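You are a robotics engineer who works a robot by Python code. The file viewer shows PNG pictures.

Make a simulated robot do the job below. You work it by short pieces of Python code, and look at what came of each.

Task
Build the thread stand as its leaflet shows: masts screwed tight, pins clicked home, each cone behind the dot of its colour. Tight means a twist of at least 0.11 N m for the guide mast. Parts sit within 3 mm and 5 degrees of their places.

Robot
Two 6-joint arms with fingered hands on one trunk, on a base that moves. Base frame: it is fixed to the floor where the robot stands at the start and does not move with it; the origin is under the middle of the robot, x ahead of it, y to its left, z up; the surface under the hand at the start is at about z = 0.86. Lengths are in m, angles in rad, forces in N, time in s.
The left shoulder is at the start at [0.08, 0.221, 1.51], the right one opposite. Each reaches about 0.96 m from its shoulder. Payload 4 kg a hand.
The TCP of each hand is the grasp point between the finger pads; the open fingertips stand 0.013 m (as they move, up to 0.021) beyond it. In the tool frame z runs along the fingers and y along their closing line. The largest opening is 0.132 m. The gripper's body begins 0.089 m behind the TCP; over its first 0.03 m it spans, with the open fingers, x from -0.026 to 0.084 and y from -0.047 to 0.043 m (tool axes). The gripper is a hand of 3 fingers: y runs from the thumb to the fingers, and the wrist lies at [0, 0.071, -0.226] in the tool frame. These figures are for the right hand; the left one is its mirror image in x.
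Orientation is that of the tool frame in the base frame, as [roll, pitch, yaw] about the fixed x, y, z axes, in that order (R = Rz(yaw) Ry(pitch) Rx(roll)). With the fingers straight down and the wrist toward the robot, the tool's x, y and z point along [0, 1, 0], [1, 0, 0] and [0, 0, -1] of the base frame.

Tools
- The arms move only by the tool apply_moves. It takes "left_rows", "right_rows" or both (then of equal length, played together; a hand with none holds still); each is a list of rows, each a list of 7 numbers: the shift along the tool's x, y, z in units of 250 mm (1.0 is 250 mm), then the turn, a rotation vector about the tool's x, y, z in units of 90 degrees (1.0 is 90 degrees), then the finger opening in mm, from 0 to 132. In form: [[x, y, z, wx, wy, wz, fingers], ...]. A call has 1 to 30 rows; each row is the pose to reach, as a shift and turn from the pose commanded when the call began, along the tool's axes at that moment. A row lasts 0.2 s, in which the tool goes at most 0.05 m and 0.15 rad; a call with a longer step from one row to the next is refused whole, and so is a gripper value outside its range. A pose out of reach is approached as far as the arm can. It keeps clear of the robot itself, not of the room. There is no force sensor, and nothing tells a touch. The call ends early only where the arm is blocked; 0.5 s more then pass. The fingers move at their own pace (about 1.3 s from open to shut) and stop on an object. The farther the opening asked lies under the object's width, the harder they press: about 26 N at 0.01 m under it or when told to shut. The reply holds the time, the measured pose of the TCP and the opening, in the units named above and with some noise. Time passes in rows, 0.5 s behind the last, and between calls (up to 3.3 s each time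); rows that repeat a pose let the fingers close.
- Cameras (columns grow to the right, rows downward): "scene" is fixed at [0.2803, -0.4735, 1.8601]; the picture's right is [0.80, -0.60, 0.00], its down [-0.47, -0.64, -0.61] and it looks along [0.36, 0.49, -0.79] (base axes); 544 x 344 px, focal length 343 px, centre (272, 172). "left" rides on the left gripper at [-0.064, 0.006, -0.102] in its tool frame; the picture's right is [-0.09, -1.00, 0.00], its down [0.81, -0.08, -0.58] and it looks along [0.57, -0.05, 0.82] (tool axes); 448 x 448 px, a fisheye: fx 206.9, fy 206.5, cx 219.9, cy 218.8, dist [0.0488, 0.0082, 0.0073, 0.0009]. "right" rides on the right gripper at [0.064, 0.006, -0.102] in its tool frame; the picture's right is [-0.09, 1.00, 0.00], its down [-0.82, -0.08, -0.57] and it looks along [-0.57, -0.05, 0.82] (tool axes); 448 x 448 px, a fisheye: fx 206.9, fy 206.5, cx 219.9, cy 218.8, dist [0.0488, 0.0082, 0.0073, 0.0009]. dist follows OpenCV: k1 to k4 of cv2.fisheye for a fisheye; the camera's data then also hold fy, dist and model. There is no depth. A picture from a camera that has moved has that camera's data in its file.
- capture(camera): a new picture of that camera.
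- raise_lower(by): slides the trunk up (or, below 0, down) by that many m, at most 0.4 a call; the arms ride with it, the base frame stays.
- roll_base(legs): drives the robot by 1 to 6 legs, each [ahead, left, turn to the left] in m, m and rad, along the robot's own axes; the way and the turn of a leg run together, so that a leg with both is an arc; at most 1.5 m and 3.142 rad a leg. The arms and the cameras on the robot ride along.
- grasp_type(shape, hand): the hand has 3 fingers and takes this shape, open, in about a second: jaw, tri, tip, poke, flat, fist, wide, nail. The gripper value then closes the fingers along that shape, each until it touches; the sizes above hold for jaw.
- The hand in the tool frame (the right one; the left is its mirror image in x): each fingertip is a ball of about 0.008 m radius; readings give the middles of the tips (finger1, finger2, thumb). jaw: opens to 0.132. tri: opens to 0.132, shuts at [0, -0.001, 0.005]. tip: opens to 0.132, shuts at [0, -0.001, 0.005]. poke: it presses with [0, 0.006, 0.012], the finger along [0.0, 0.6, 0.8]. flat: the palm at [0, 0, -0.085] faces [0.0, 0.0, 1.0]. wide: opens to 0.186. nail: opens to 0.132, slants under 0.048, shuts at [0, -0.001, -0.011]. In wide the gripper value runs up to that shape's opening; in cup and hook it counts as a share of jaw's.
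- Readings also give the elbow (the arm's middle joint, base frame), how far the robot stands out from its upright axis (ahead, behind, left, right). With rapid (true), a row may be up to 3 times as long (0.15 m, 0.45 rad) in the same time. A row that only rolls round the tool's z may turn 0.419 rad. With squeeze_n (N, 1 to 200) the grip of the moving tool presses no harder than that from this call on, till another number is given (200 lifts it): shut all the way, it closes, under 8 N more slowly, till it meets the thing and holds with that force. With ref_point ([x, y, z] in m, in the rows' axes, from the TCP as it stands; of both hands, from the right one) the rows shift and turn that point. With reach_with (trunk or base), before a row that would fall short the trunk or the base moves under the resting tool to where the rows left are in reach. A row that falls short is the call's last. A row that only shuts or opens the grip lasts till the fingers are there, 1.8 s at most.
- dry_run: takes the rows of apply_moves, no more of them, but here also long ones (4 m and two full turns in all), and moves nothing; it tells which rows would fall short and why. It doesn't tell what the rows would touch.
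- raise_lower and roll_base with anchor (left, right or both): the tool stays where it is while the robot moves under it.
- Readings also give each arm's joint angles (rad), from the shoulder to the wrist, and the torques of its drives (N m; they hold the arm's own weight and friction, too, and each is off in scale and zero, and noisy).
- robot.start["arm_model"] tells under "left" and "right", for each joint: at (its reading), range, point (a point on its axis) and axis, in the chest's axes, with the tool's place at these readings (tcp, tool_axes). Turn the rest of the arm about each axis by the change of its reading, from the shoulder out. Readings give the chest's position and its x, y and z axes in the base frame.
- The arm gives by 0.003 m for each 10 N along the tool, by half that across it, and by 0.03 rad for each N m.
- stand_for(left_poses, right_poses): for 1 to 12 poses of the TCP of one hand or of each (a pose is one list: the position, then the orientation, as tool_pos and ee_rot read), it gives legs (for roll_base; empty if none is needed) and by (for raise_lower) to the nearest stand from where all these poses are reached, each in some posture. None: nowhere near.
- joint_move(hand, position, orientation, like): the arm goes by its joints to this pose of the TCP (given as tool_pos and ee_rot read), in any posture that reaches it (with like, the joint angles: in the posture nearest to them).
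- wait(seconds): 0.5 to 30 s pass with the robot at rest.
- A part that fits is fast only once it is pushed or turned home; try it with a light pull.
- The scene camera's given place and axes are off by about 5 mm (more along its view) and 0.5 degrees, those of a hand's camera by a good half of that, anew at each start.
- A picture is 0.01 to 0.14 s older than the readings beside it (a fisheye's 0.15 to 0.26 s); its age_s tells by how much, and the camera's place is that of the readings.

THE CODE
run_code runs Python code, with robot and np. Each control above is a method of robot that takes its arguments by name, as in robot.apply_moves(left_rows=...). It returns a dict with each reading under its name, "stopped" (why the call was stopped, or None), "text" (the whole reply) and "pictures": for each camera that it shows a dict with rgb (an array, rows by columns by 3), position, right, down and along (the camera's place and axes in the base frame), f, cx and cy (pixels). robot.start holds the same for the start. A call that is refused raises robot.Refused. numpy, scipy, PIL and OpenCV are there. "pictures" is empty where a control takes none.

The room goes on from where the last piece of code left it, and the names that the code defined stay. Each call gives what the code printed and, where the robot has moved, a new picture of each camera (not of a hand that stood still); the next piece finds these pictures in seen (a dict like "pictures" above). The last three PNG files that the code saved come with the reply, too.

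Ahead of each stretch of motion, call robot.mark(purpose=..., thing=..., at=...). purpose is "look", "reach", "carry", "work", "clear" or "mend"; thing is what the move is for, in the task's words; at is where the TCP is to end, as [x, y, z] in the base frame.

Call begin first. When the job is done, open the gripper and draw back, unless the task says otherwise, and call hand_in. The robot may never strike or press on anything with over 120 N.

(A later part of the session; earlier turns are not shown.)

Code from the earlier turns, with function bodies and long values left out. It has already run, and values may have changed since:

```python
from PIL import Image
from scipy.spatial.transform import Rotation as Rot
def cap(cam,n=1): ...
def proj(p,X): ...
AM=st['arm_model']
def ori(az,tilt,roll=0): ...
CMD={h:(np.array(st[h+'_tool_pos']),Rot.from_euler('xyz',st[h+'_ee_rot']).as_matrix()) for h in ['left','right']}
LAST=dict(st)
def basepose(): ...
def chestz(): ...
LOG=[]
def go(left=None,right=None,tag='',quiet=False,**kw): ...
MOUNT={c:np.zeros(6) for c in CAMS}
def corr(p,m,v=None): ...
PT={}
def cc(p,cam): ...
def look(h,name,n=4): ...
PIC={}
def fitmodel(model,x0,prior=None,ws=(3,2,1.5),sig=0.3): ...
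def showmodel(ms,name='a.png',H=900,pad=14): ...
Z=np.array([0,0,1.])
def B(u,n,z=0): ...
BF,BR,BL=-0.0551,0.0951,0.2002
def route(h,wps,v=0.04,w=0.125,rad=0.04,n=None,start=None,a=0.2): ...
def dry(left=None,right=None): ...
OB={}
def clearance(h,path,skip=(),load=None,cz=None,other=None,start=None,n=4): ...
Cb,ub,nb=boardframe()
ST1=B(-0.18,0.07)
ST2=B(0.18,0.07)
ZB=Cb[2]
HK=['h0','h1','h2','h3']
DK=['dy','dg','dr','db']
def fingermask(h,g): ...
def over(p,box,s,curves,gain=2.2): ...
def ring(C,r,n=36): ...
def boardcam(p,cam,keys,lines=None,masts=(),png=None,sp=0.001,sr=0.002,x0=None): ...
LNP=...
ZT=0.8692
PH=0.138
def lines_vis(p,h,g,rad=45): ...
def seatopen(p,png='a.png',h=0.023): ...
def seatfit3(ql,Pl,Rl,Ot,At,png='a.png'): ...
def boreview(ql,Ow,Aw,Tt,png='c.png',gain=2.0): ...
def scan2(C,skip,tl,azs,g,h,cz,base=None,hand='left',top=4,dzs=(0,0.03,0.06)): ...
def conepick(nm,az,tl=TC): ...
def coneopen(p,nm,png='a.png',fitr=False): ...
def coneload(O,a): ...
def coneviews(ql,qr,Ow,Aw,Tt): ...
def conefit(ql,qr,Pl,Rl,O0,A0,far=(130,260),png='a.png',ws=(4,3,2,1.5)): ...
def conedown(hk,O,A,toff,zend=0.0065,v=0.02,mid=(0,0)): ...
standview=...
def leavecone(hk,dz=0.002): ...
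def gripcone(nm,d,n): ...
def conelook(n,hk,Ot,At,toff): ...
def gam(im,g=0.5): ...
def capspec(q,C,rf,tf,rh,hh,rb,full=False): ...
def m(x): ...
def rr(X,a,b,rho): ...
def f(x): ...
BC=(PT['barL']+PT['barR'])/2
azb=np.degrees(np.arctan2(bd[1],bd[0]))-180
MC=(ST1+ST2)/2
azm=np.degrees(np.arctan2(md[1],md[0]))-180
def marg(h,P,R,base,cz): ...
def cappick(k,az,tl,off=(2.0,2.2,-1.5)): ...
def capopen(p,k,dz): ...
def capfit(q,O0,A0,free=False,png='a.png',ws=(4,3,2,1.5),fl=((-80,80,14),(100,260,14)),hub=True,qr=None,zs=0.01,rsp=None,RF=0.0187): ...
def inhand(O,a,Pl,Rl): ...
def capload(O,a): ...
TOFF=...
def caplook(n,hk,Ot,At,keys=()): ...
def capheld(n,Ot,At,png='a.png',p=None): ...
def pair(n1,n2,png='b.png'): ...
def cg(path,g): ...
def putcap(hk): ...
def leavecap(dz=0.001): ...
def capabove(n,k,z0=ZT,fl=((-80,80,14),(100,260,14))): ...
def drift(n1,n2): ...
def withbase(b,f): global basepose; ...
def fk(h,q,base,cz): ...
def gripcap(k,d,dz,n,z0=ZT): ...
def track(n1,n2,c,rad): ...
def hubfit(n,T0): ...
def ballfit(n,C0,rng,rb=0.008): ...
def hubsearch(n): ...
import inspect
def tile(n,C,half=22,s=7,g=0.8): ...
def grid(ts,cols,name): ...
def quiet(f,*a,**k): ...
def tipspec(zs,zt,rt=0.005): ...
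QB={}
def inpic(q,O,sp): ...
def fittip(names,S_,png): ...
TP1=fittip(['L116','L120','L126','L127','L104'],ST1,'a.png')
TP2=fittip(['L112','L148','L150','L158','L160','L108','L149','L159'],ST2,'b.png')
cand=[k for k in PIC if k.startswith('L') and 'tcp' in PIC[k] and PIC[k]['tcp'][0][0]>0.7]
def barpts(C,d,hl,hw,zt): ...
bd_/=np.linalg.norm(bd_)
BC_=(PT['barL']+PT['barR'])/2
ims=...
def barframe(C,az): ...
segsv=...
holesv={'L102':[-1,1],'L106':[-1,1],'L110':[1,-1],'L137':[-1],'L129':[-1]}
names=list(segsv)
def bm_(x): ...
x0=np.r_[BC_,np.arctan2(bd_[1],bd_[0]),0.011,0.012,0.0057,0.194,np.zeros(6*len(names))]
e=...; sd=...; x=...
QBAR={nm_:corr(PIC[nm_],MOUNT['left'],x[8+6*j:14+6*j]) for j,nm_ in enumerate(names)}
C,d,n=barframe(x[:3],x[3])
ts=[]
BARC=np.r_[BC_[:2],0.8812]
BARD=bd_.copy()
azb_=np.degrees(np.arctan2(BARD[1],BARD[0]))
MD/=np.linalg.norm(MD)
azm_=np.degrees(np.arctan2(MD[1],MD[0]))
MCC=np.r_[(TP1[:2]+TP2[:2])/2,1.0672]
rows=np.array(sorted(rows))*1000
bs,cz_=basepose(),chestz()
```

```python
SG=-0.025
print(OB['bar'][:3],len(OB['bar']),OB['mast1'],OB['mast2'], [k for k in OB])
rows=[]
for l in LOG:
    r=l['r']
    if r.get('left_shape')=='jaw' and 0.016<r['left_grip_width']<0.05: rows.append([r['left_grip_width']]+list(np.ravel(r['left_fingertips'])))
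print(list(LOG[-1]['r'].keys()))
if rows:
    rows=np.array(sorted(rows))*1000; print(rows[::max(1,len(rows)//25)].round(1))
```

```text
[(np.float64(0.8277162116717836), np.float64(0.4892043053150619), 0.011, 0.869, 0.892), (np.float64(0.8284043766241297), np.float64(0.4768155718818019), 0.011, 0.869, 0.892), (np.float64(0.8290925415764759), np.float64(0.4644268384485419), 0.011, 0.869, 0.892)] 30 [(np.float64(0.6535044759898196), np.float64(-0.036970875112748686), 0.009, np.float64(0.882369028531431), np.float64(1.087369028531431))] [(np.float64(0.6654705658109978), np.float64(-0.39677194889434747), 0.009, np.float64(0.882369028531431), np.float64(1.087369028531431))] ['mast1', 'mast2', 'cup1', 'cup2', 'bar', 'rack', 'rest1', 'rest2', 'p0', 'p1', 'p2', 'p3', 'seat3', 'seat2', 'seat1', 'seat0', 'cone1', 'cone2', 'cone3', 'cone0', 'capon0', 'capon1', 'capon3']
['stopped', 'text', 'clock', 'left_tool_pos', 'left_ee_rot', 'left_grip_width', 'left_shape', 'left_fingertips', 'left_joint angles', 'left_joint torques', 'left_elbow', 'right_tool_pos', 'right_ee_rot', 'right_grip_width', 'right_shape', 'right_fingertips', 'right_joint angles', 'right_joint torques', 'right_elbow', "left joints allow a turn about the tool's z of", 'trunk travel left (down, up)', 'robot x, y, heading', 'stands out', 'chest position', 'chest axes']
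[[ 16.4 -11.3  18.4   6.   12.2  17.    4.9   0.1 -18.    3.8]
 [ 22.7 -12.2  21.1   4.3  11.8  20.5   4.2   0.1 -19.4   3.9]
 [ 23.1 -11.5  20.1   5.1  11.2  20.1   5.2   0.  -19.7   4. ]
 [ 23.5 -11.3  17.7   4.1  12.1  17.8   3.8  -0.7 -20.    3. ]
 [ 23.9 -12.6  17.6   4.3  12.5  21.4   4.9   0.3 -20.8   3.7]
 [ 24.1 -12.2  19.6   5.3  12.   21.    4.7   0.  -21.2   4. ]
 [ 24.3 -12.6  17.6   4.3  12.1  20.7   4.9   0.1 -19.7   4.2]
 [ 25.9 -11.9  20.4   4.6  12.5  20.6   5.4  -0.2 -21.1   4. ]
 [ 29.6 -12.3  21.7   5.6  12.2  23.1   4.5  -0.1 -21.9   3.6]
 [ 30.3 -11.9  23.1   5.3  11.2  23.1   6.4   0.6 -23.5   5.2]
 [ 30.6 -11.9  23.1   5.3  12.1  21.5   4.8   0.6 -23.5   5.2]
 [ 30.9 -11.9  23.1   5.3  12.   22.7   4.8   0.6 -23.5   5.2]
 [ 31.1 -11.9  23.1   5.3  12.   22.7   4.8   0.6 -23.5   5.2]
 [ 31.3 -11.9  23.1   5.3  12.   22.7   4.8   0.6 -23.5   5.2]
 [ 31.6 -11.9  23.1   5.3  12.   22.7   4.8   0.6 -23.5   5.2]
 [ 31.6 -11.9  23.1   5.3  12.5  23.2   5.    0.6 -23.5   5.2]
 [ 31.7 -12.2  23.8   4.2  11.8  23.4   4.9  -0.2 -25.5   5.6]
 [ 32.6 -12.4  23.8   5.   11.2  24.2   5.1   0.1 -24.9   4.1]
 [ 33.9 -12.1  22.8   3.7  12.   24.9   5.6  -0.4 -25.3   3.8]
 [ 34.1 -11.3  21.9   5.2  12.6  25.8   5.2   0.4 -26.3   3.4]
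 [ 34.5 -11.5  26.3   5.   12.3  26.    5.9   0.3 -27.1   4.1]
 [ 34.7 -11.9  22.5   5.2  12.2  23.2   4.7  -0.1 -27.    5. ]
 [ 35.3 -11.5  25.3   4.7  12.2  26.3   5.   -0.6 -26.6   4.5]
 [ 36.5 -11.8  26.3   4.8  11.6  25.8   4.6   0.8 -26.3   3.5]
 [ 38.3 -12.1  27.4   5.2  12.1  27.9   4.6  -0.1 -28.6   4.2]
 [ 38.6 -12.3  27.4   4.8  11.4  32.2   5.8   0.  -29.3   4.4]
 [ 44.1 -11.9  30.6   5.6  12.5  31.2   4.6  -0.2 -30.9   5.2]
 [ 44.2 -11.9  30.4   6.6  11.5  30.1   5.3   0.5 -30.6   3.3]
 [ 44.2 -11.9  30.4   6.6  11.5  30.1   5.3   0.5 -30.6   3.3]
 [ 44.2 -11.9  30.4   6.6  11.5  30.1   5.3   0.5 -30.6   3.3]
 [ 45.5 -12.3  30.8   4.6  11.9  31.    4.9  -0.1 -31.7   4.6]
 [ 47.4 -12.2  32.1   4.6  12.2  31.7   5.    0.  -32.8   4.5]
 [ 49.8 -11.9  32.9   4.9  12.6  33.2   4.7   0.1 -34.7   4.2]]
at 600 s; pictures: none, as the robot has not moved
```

```python
putcap('h2')
RXB=Rot.from_euler('x',-1.5,degrees=True).as_matrix(); RBG=ori(azb_,0)@RXB
PBG=BARC+SG*BARD; PBG[2]=ZT+0.0132
P0,R0c=CMD['left']; P1=P0-Z*0.0015
pre=[(P1,R0c,9),(P1,R0c,28)]
up_=[(P1+Z*0.005,R0c,32),(P1+Z*0.02,R0c,32)]
wps=[((0.592,-0.255,1.057),ori(52,0),34),((0.578,-0.2,1.062),ori(56,0),36),((0.566,-0.06,1.060),ori(66,0),38),((0.575,0.04,1.035),ori(76,0),40),((0.68,0.15,0.985),ori(86,0),42),(PBG+np.array([-0.02,-0.02,0.05]),RBG,42),(PBG+Z*0.028,RBG,42)]
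path=up_+route('left',wps,v=0.045,rad=0.03,start=up_[-1])
print(len(path))
clearance('left',path,skip=('capon2','p2','cone2'),start=pre[-1],n=6); clearance('left',path[2:],start=path[1],n=4)
print([ (round(marg('left',p[0],p[1],bs,cz_)[0]),marg('left',p[0],p[1],bs,cz_)[1][5:].round(2).tolist()) for p in path[::2]])
dry(left=path[:30])
```

```text
21
left gaps mm [('p1', 8, 0), ('bar', 14, 20), ('mast1', 18, 9), ('p3', 27, 7), ('table', 28, 20), ('capon1', 29, 0)]
left gaps mm [('p1', 13, 0), ('bar', 14, 18), ('capon2', 18, 0), ('mast1', 18, 7)]
[(56, [-1.44, -2.72]), (56, [-1.51, -2.72]), (57, [-1.65, -2.71]), (37, [-1.82, -2.73]), (14, [-1.94, -2.75]), (9, [-1.96, -2.74]), (28, [-1.87, -2.77]), (37, [-1.75, -2.82]), (24, [-1.63, -2.88]), (15, [-1.52, -2.92]), (9, [-1.44, -2.96])]
left rows 21 bad 0 max step [0.0442 0.0742]
['every row is in reach']
at 600 s; pictures: scene
```

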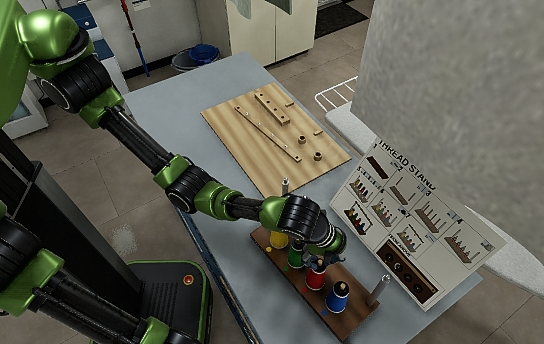

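```python
RBP=ori(azm_,0)@RXB
print(AM['left']['range'])
for X in [(0.80,0.27,1.0),(0.76,0.22,1.07),(0.73,0.15,1.115),(0.72,0.08,1.12),(0.715,0.0,1.12),(0.71,-0.1,1.12),(0.70,-0.2,1.12),(0.69,-0.243,1.115),(0.661,-0.243,1.105),(0.661,-0.243,1.08)]:
    m_,q_=marg('left',np.array(X),RBP,bs,cz_); print(X,round(m_),q_.round(2))
```

```text
[[-1.8675, 1.8675], [-1.15192, 2.16421], [0.0, 0.0], [0.03491, 2.56563], [-2.86234, 2.86234], [-2.00713, 2.00713], [-3.00197, 3.00197]]
(0.8, 0.27, 1.0) 5 [ 0.43  0.38  0.    2.   -0.15 -1.72 -2.98]
(0.76, 0.22, 1.07) 11 [ 0.29  0.47  0.    2.13 -0.25 -1.95 -2.94]
(0.73, 0.15, 1.115) -15 [ 0.11  0.58  0.    2.13 -0.39 -2.08 -2.88]
(0.72, 0.08, 1.12) -12 [-0.04  0.64  0.    2.02 -0.48 -2.07 -2.79]
(0.715, 0.0, 1.12) 0 [-0.17  0.72  0.    1.84 -0.54 -2.01 -2.67]
(0.71, -0.1, 1.12) 20 [-0.3   0.86  0.    1.53 -0.58 -1.91 -2.5 ]
(0.7, -0.2, 1.12) 48 [-0.41  1.05  0.    1.12 -0.59 -1.77 -2.31]
(0.69, -0.243, 1.115) 41 [-0.45  1.15  0.    0.89 -0.6  -1.68 -2.2 ]
(0.661, -0.243, 1.105) 54 [-0.49  1.09  0.    0.99 -0.62 -1.73 -2.2 ]
(0.661, -0.243, 1.08) 53 [-0.49  1.05  0.    0.99 -0.61 -1.7  -2.17]
at 600 s; pictures: none, as the robot has not moved
```

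```python
def barload(Ot_,dt_):
    t=np.linspace(-0.188,0.188,48)[:,None]; return np.c_[Ot_+t*dt_+np.array([0,0,0.006]),np.full(48,0.0125)]
def rb(az,phi): return ori(az,0)@Rot.from_euler('x',phi,degrees=True).as_matrix()
Ob0=np.array([SG,0,0.0012]); db0=np.array([-1.,0,0])
def carry(start,end,Rend):
    wps=[(start[0]+Z*0.04,start[1],start[2]),((0.825,0.25,1.0),rb(94,0),start[2]),((0.80,0.17,1.085),rb(94,3),start[2]),((0.775,0.06,1.12),rb(93,3),start[2]),((0.73,-0.12,1.122),rb(92,0),start[2]),(end,Rend,start[2])]
    return route('left',wps,v=0.04,rad=0.04,start=start,a=0.3)
st_=(PBG,RBG,12); PV=MCC+SG*MD+np.array([0.03,0,0.046])
cp_=carry(st_,PV,RBP); print(len(cp_))
clearance('left',cp_,skip=('bar',),load=(barload(Ob0,db0),22),start=st_,n=7); clearance('left',cp_[4:],skip=('bar',),load=(barload(Ob0,db0),22),start=cp_[3],n=5)
print([ (round(marg('left',p[0],p[1],bs,cz_)[0]),marg('left',p[0],p[1],bs,cz_)[1][5:].round(2).tolist()) for p in cp_[::2]])
```

```text
22
left gaps mm [('table', 0, 0), ('mast1', 16, 21), ('mast2', 16, 21), ('rack', 33, 0), ('cup2', 46, 0), ('cup1', 49, 0), ('leaflet', 67, 9)]
left gaps mm [('mast1', 16, 17), ('mast2', 16, 17), ('table', 62, 0), ('leaflet', 67, 5), ('cup2', 81, 0)]
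[(11, [-1.4, -2.95]), (11, [-1.49, -2.95]), (15, [-1.62, -2.92]), (24, [-1.75, -2.88]), (30, [-1.86, -2.84]), (22, [-1.9, -2.77]), (22, [-1.9, -2.68]), (28, [-1.87, -2.56]), (38, [-1.82, -2.43]), (50, [-1.76, -2.32]), (50, [-1.7, -2.23])]
at 600 s; pictures: none, as the robot has not moved
```

```python
robot.mark(purpose='carry',thing='cap onto the pin over the red cone',at=list(map(float,P1)))
r=go(left=pre[:1],tag='capD set',quiet=True)
robot.mark(purpose='clear',thing='cap on the red cone',at=list(map(float,up_[-1][0])))
r=go(left=pre[1:]+up_,tag='capD release')
Lp=look('left','L161',6); Rp=look('right','R161',6)
qr,Pr,Rr=boardcam(Rp,'right',DK,LNP); standview(qr)
Image.fromarray(gam(Lp['rgb'][60:300,90:330],0.7)).resize((960,960),Image.BICUBIC).save('c.png')
```

```text
left meas [ 0.5941 -0.2603  1.0286] err mm [-1.3 -0.6 -0.1] rot err mrad [-0.1  2.6  2. ] grip 0.0333 q [-0.56  0.82  0.    1.3  -0.32 -1.49 -2.73] tq [-1.04, 31.19, -0.7, 6.22, -0.61, 0.3, -0.3]
t 602.1 chest [0.1187, 0.2193, 1.3409]
L161 tcp [ 0.5962 -0.2605  1.0277] off cmd mm [ 0.8 -0.7 -1.1] mrad [-1.1  3.8  1.6] | reading-cam [-2.1  0.2  0.9]
R161 tcp [ 0.468  -0.5006  0.9531] off cmd mm [-2.  -0.6  2.1] mrad [-3.7 -4.9 -3.1] | reading-cam [ 0.2 -1.3 -0.4]
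d [ 0.2 -0.6 -0.6 -0.1  0.3  0.1] err 0.06 tcp-cmd [-2.5 -1.2  1.9] mrad [-3.5 -4.8 -2.9]
at 602 s; pictures: scene, left, b.png, c.png
```

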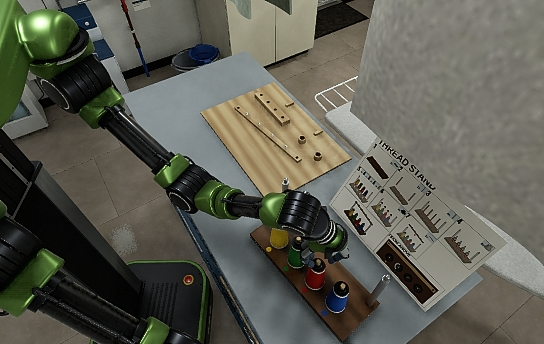

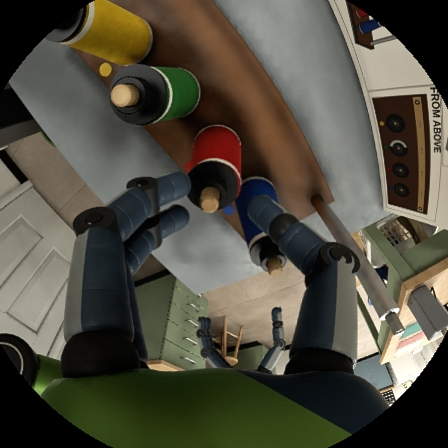

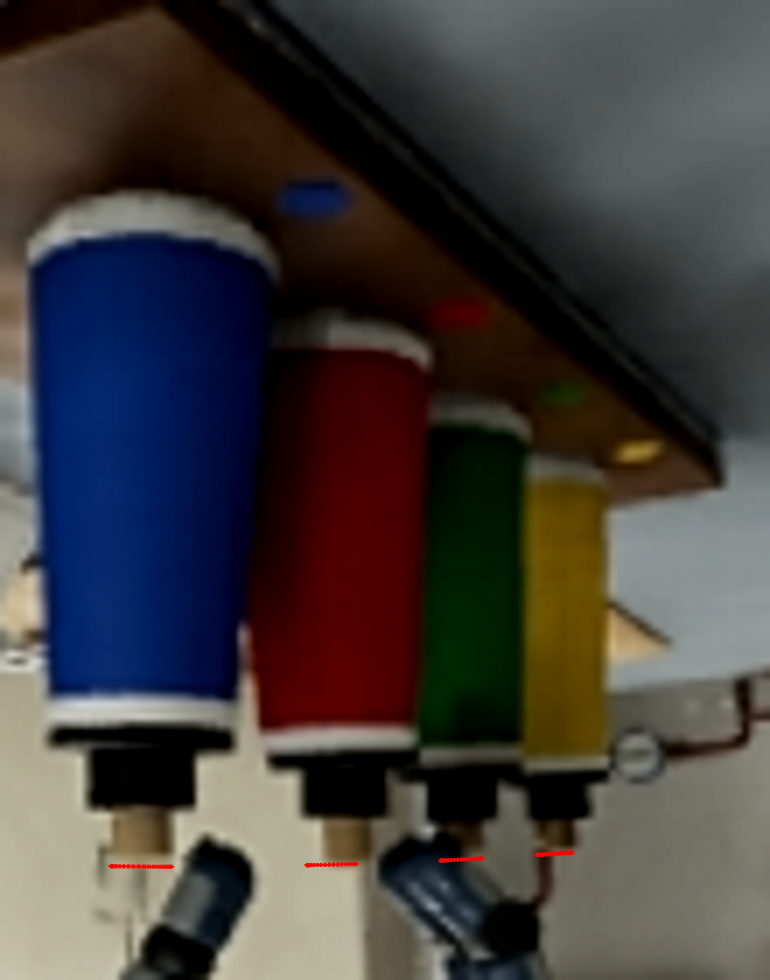

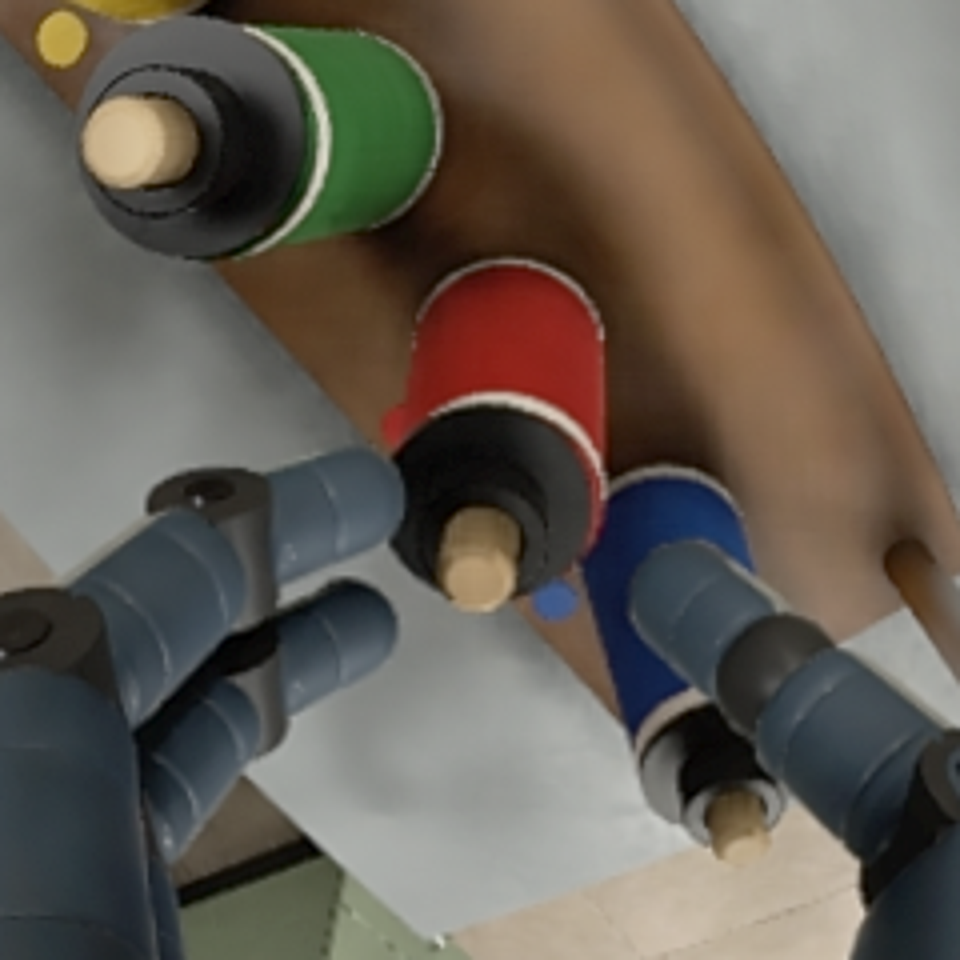

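```python
print(TOFF)
ims=[]
for n in ['R151','R158','R160','R161']:
    p=PIC[n]; q,_,_=quiet(boardcam,p,'right',DK,LNP); QB[n]=q
    cur=[(ring(PT[k]+Z*PH,0.006),(255,0,0)) for k in HK]+[(ring(PT[k]+Z*0.110,0.019),(0,255,255)) for k in ('h2',)]+[(ring(PT[k]+Z*0.005,0.028),(0,255,255)) for k in ('h2',)]
    ims.append(over(dict(q,rgb=gam(q['rgb'],0.7)),(190,240,245,340),8,cur,1.0))
Image.fromarray(np.hstack(ims)).save('a.png')
ql,Pl,Rl=boardcam(Lp,'left',[],lines_vis(Lp,'left',32),png='b.png'); QB['L161']=ql
cur=[]
for k in HK: cur+=[(ring(PT[k]+Z*PH,0.0048),(255,0,0)),(ring(PT[k]+Z*0.113,0.019),(0,255,255)),(ring(PT[k]+Z*0.005,0.028),(255,255,0))]
Image.fromarray(over(dict(ql,rgb=gam(ql['rgb'],0.7)),(90,50,310,290),5,cur,1.0)).save('c.png')
```

```text
{'h0': array([-0.0012,  0.0011]), 'h1': array([-0.0005,  0.0018]), 'h2': array([-0.0015, -0.0003]), 'h3': array([0.0003, 0.0003])}
d [-1.5 -0.5  2.6 -1.3 -1.  -0.3] err 0.06 tcp-cmd [-1.2 -0.8 -3.4] mrad [-1.6  5.4  1.3]
at 602 s; pictures: a.png, b.png, c.png
```

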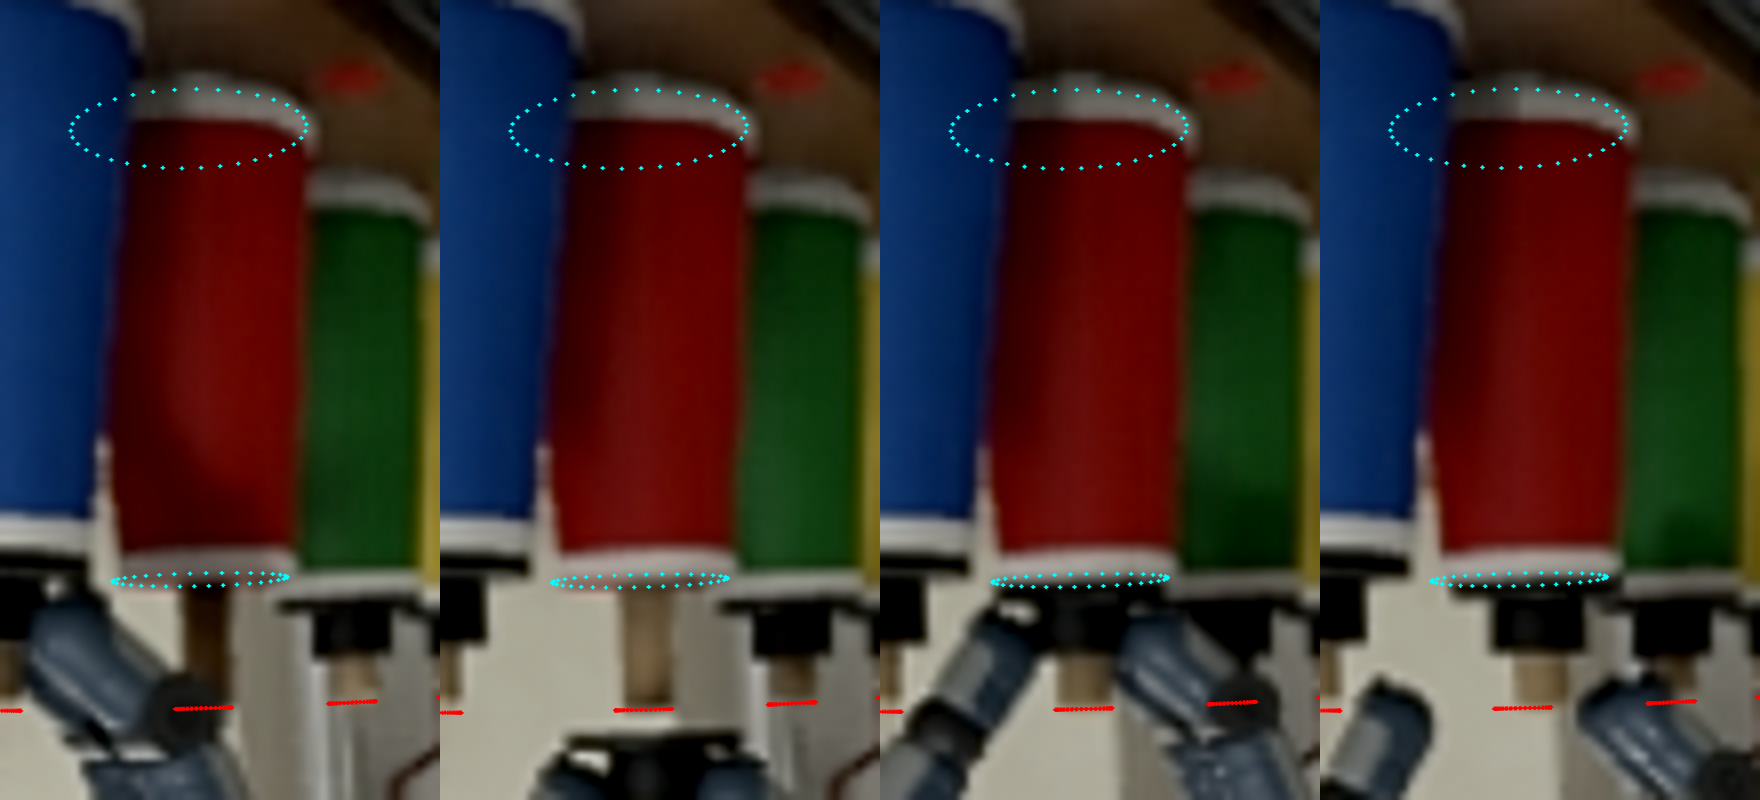

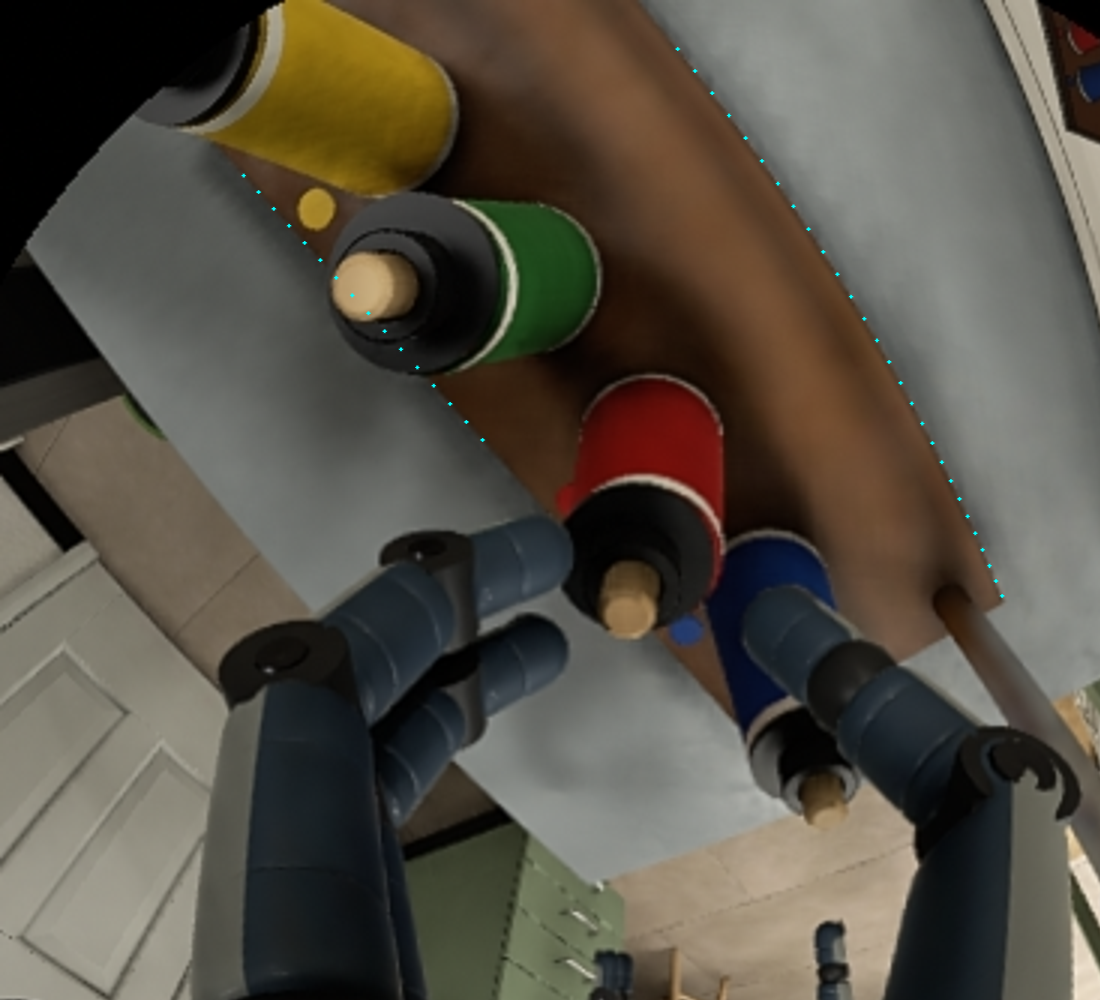

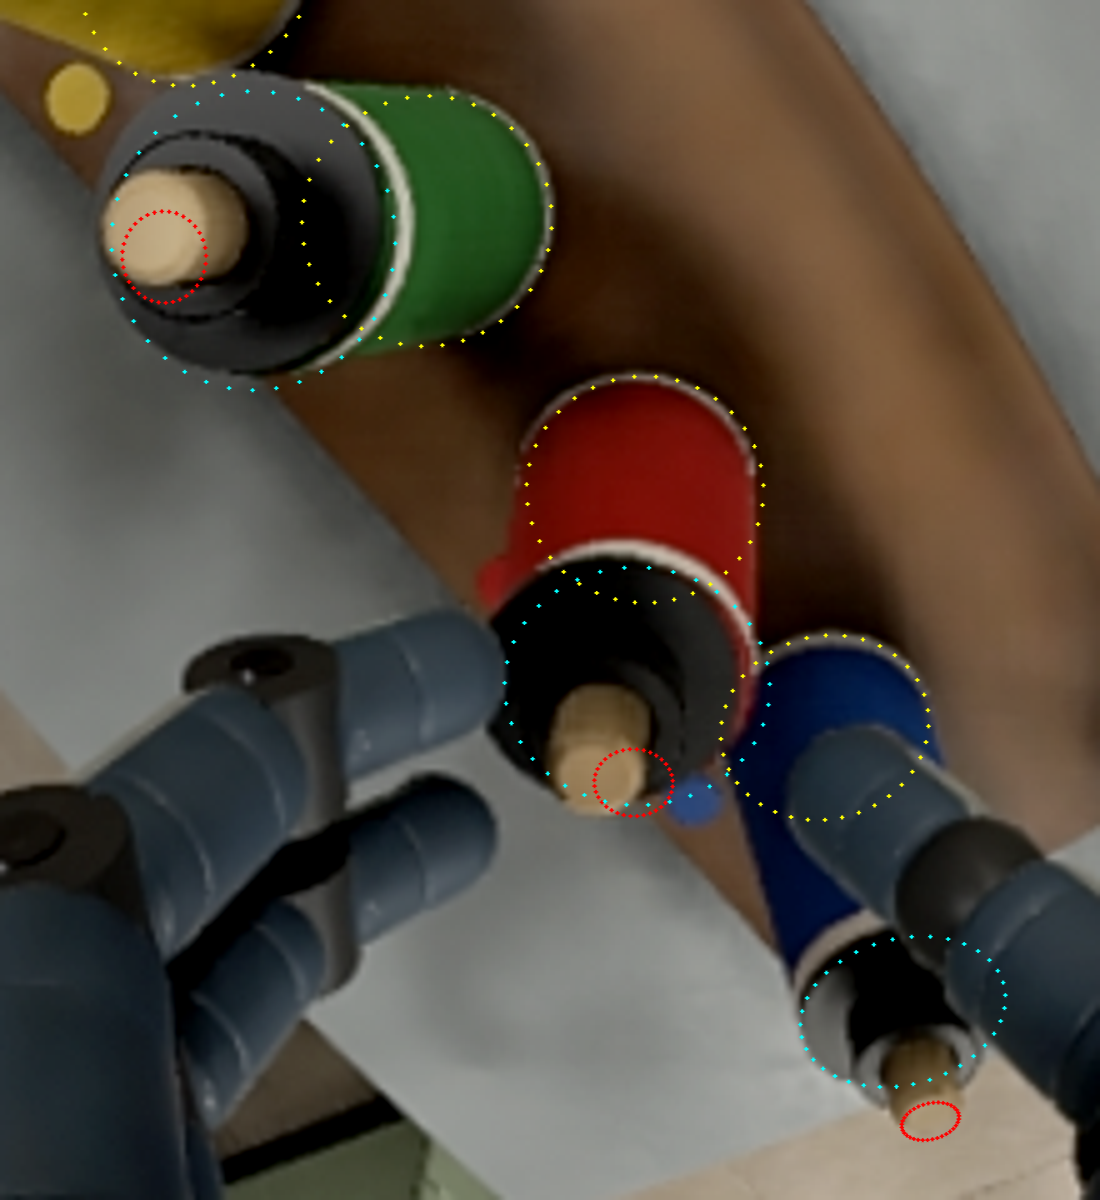

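```python
def occluded(q,X,rad=0.003):
    """is the sight line to X cut by a cone, cap or pin?"""
    t=np.linspace(0.02,0.98,120)[:,None]; S_=q['position']+(np.array(X)-q['position'])*t; h=S_[:,2]-ZB
    for k in HK:
        rr_=np.where(h<0.114,0.029-0.009*h/0.11,np.where(h<0.128,0.0106,np.where(h<0.138,0.006,-1)))
        if ((np.hypot(*(S_[:,:2]-PT[k][:2]).T)<rr_+rad)&(h>0)).any(): return True
    return False
def lines_free(p,h,g,extra=None):
    q=cc(p,h); m=fingermask(h,g).astype(np.uint8)
    if extra is not None: m=m|extra
    o=[]; segs=[(B(u,n_),B(u+0.015,n_)) for u in np.arange(-0.195,0.185,0.02) for n_ in (BR,BF)]+[(B(s*BL,n_),B(s*BL,n_+0.015)) for s in(1,-1) for n_ in np.arange(-0.05,0.06,0.02)]
    for a,b in segs:
        uv=proj(q,np.linspace(a,b,4)).round().astype(int)
        if (uv<3).any() or (uv>444).any() or (np.hypot(uv[:,0]-220,uv[:,1]-219)>238).any(): continue
        if any(m[max(0,v-2):v+3,max(0,u-2):u+3].any() for u,v in uv) or occluded(q,a) or occluded(q,b): continue
        o.append(('l',a,b,3))
    return o
ql,Pl,Rl=boardcam(Lp,'left',['dy','db'],lines_free(Lp,'left',32),masts=[(np.r_[TP2[:2]*0.5+ST2[:2]*0.5,ZB],0.01,0.17)],png='b.png'); QB['L161']=ql; qr=QB['R161']
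def stand1(k,ql,qr,x0):
    def m(x):
        O=PT[k]+np.r_[x[:2],0]; return [(q,O,Z,[('s',0.127,0.006,0.134,0.006,1,5),('s',0.127,0.006,0.134,0.006,-1,5)]) for q in (ql,qr)]
    x,sd,e=fitmodel(m,x0,ws=(2.5,2,1.5,1.2)); return x,sd,m(x)
ms=[]
for k,x0 in (('h1',[-.001,.002]),('h2',[-.003,.002]),('h3',[0.,0.])):
    x,sd,m_=stand1(k,ql,qr,x0); ms+=m_; print(k,(x*1000).round(1),(sd*1000).round(1))
showmodel(ms,'a.png',H=300,pad=8)
cur=[]
for k in HK: cur+=[(ring(PT[k]+Z*0.136,0.0048),(255,0,0)),(ring(PT[k]+Z*0.113,0.019),(0,255,255)),(ring(PT[k]+Z*0.005,0.029),(255,255,0))]
Image.fromarray(over(dict(ql,rgb=gam(ql['rgb'],0.7)),(90,50,310,290),5,cur,1.0)).save('c.png')
```

```text
d [-1.2 -0.2  3.  -0.2 -1.2 -0.8] err 0.08 tcp-cmd [-1.2 -1.3 -3.6] mrad [-0.4  5.2  1.6]
h1 [0.5 2.9] [0.2 0.2]
h2 [-3.2  3.1] [0.3 0.4]
h3 [1.1 2.1] [0.3 0.6]
at 602 s; pictures: b.png, a.png, c.png
```

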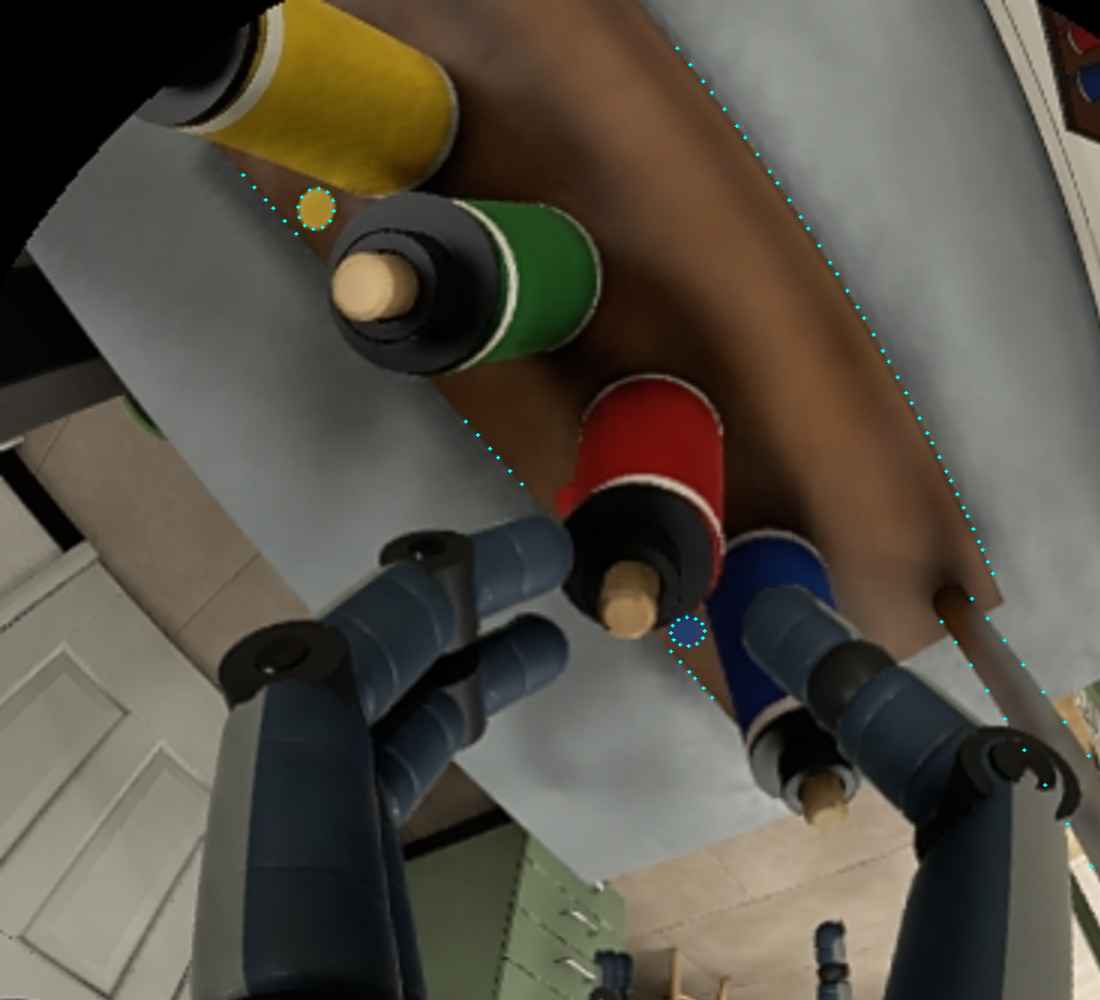

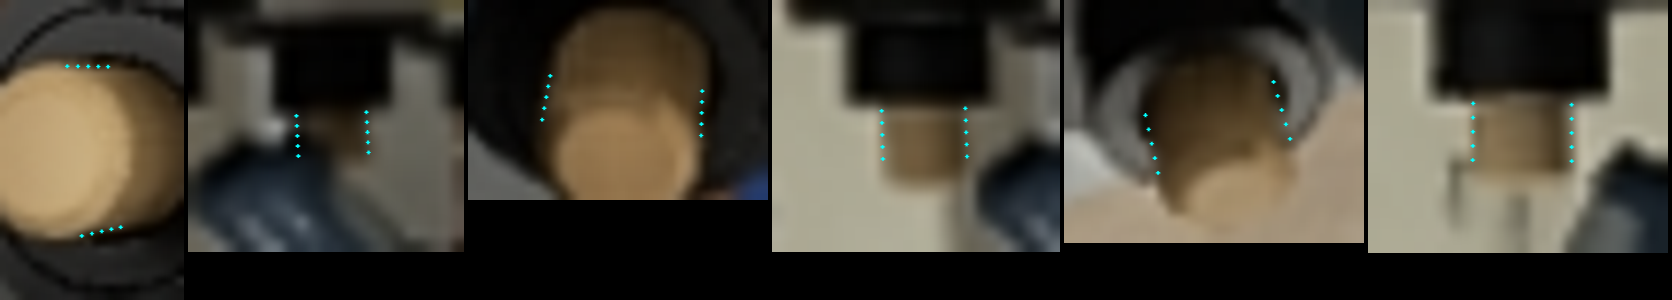

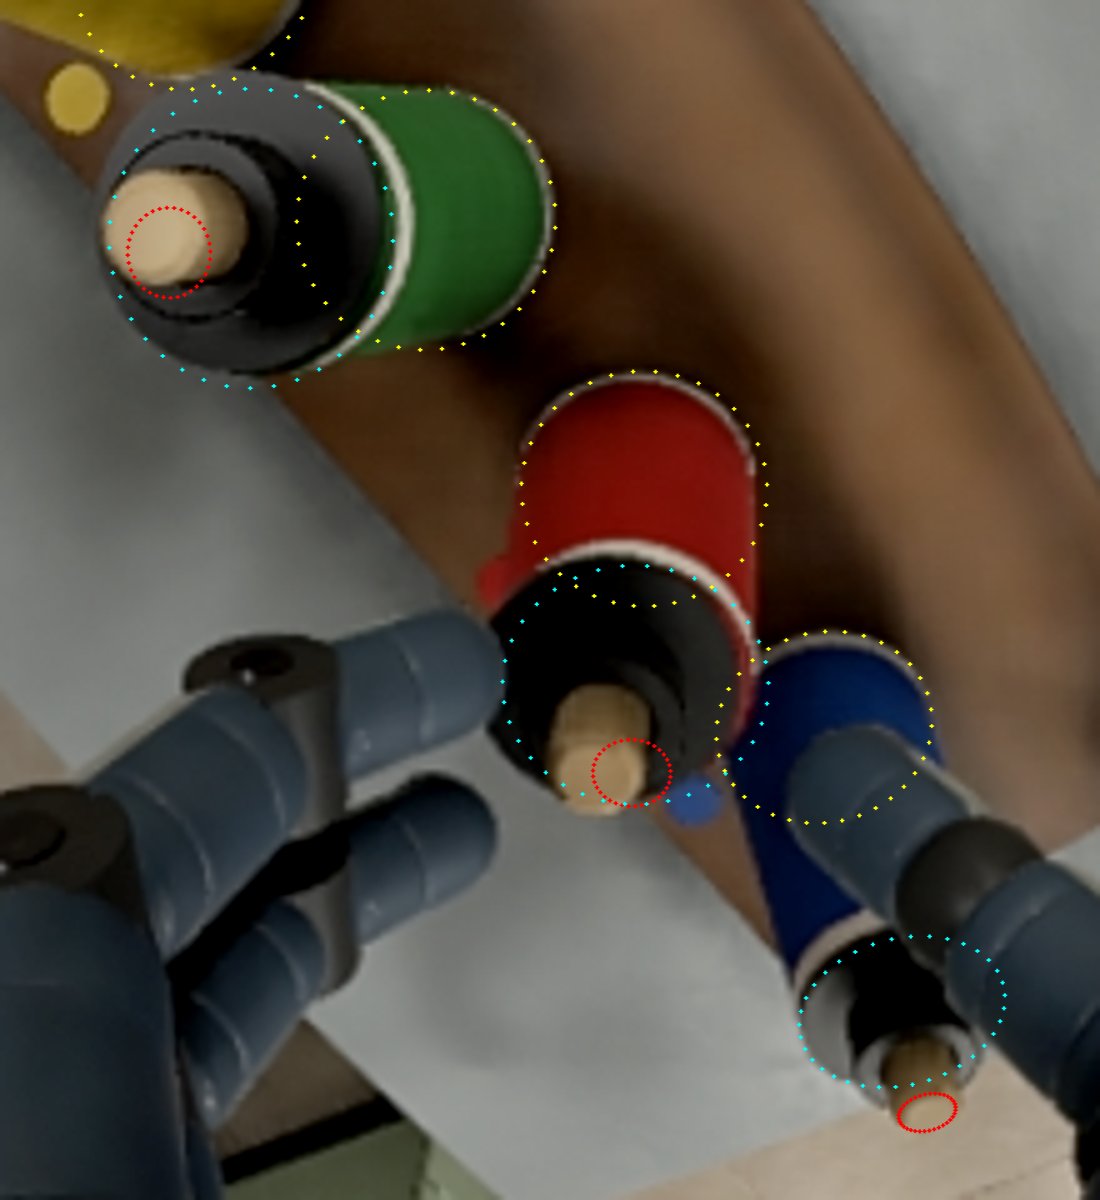

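```python
P0,R0c=CMD['left']
pin_now=PT['h2']+np.array([-0.0032,0.0031,0.130]); pt=Rl.T@(pin_now-Pl); print('pin in tool',(pt*1000).round(1), LAST['left_fingertips'],LAST['left_grip_width'])
want=pin_now+np.array([0.0036,-0.0018,0]); ty=R0c[:,1].copy(); ty[2]=0; ty/=np.linalg.norm(ty)
hub_goal=want-ty*0.002; hub_goal[2]=ZB+0.1245
# TCP such that the V of the two fingers (y=24.6, z=5) holds the hub axis 14.2 mm ahead of it
Pend=hub_goal-Rl@np.array([0,0.0246-0.0142,0.005]); d_=Pend-Pl; d_[2]=1.0122-P0[2]; print('move mm',(d_*1000).round(1),'tool',(R0c.T@d_*1000).round(1))
dxy=np.r_[d_[:2],0]; lat=dxy-ty*(dxy@ty); 
path=[(P0+Z*d_[2]*0.45+lat*0.5,R0c,32),(P0+Z*d_[2]*0.92+lat,R0c,32)]+[(P0+Z*d_[2]+lat+(dxy-lat)*s,R0c,32) for s in (0.3,0.6,0.85,1.0)]
clearance('left',path,skip=('capon2','p2','cone2'))
robot.mark(purpose='mend',thing='cap and pin of the red cone, leaning after release',at=list(map(float,path[-1][0])))
r=go(left=path,tag='nudge h2')
Lp=look('left','L162',6); Rp=look('right','R162',6)
qr,Pr,Rr=boardcam(Rp,'right',DK,LNP); QB['R162']=qr; standview(qr)
ql,Pl,Rl=boardcam(Lp,'left',['dy'],lines_free(Lp,'left',32)); QB['L162']=ql
cur=[]
for k in HK: cur+=[(ring(PT[k]+Z*0.136,0.0048),(255,0,0)),(ring(PT[k]+Z*0.113,0.019),(0,255,255)),(ring(PT[k]+Z*0.005,0.029),(255,255,0))]
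Image.fromarray(over(dict(ql,rgb=gam(ql['rgb'],0.7)),(70,40,290,280),5,cur,1.0)).save('c.png')
```

```text
pin in tool [ 0.7  7.3 12.4] [[-0.0121, 0.0247, 0.0051], [0.0121, 0.025, 0.0047], [0.0004, -0.0251, 0.0036]] 0.0333
move mm [  7.1  -5.5 -16.5] tool [-0.  -9.  16.5]
left gaps mm [('p1', 1, 5), ('capon1', 30, 1), ('cone1', 31, 1), ('capon3', 39, 5)]
left meas [ 0.6018 -0.2649  1.0111] err mm [-0.7  0.3 -1.1] rot err mrad [-0.2  4.   2. ] grip 0.0324 q [-0.55  0.82  0.    1.24 -0.32 -1.43 -2.72] tq [-0.97, 30.5, -1.14, 6.52, -0.64, 0.54, -0.25]
t 603.8 chest [0.1186, 0.2194, 1.341]
L162 tcp [ 0.6034 -0.2664  1.0097] off cmd mm [ 0.9 -1.2 -2.5] mrad [0.5 2.1 3.4] | reading-cam [-1.6  1.5  1.4]
R162 tcp [ 0.468  -0.5005  0.9531] off cmd mm [-2.  -0.5  2.1] mrad [-3.8 -4.9 -3.1] | reading-cam [ 0.1 -1.3 -0.4]
d [ 0.1 -0.6 -0.6  0.   0.5  0.3] err 0.07 tcp-cmd [-2.5 -1.2  1.9] mrad [-3.6 -4.5 -2.8]
d [-1.7  0.8  0.8 -1.1 -2.3  0. ] err 0.08 tcp-cmd [-1.5 -1.1 -2.6] mrad [0.7 4.3 2.1]
at 604 s; pictures: scene, left, b.png, c.png
```

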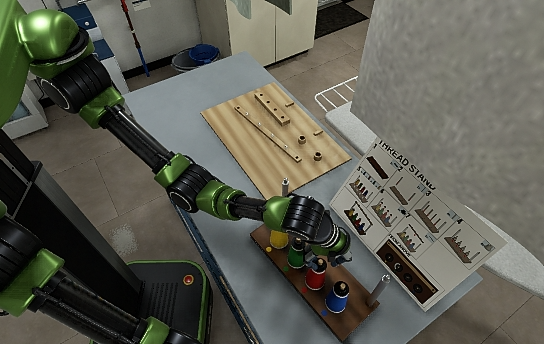

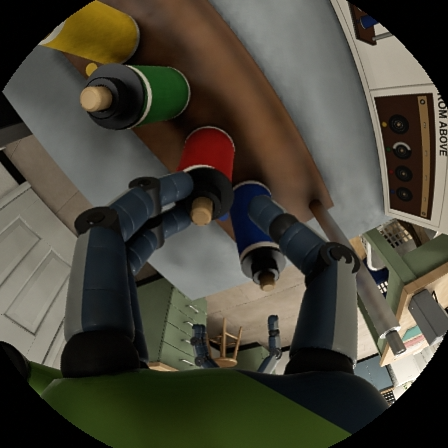

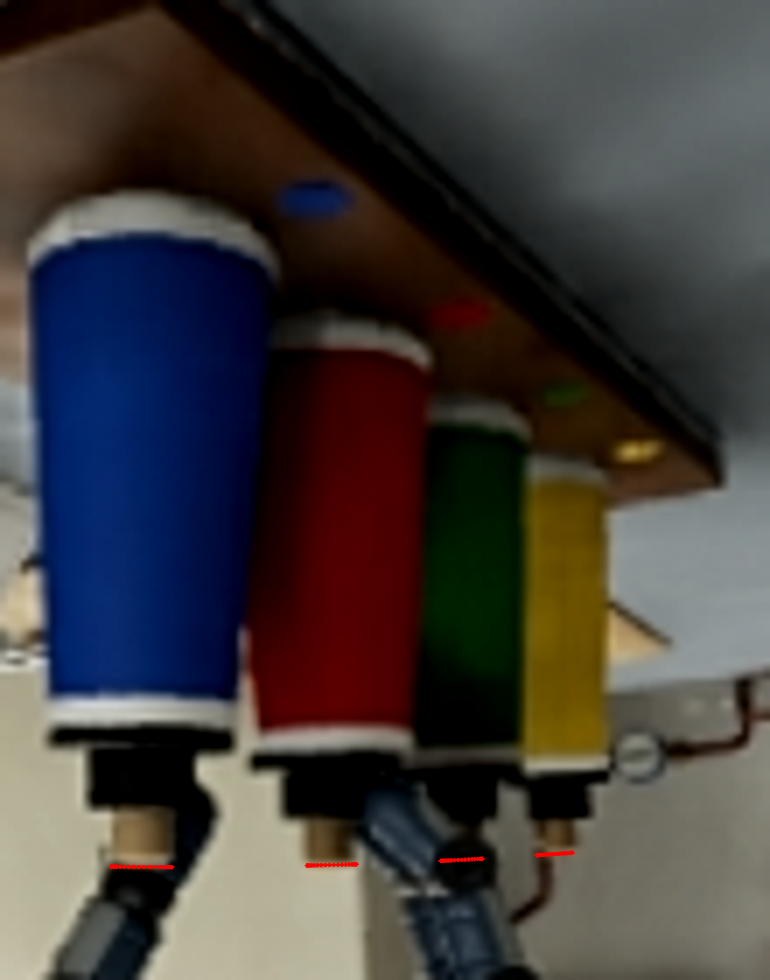

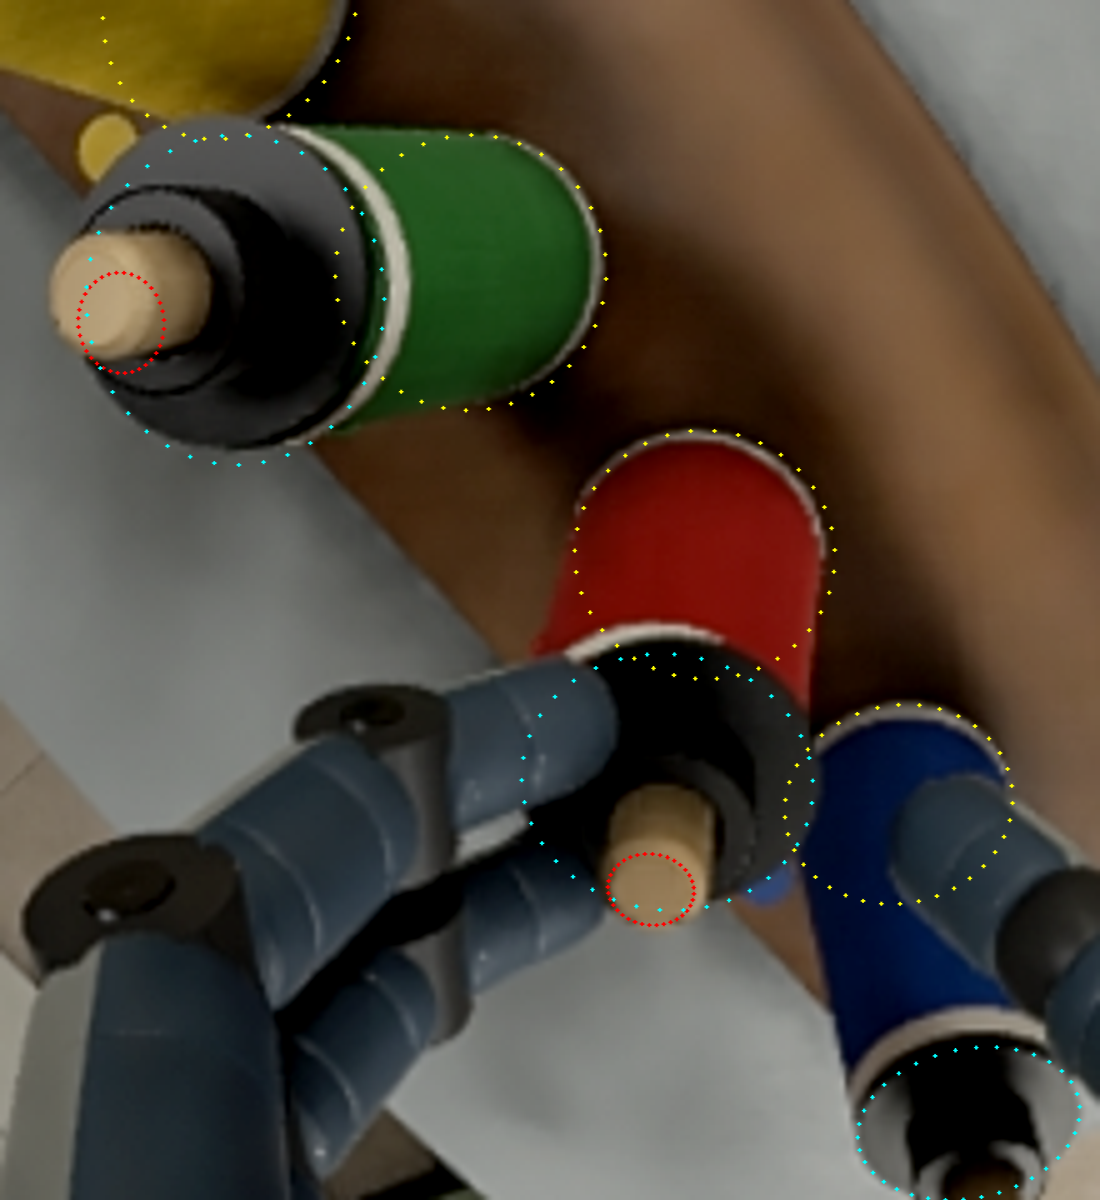

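```python
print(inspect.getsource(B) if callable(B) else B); print(Cb,ub,nb,BF,BR,BL)
for k in HK+DK: print(k,(np.array([(PT[k]-Cb)@ub,(PT[k]-Cb)@nb,PT[k][2]-ZB])*1000).round(1))
for S_ in (ST1,ST2,np.r_[TP1[:2],ZB],np.r_[TP2[:2],ZB]): print((np.array([(S_-Cb)@ub,(S_-Cb)@nb])*1000).round(1))
ims=[gam(PIC[n]['rgb'],0.75) for n in ['L128','L133','L135','L148','L151','L158']]
Image.fromarray(np.vstack([np.hstack(ims[:3]),np.hstack(ims[3:])])).save('a.png')
S=cap('scene',10); PIC['S162']=S
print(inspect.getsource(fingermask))
```

```text
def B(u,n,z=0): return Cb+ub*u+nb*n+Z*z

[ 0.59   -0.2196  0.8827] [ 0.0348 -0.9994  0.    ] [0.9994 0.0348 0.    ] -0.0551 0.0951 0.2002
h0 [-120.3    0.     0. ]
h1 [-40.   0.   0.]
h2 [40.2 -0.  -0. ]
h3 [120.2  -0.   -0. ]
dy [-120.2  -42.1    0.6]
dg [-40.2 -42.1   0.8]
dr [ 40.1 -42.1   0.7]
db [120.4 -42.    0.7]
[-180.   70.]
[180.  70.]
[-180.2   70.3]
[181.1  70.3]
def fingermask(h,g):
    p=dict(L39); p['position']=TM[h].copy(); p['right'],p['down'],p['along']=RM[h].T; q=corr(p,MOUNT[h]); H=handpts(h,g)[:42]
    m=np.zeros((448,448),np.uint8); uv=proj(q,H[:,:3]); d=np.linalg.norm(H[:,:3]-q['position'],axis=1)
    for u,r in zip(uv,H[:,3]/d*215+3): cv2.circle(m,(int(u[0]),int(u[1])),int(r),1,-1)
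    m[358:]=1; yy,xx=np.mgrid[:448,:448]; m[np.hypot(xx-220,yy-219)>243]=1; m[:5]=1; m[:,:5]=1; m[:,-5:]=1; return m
at 604 s; pictures: a.png
```

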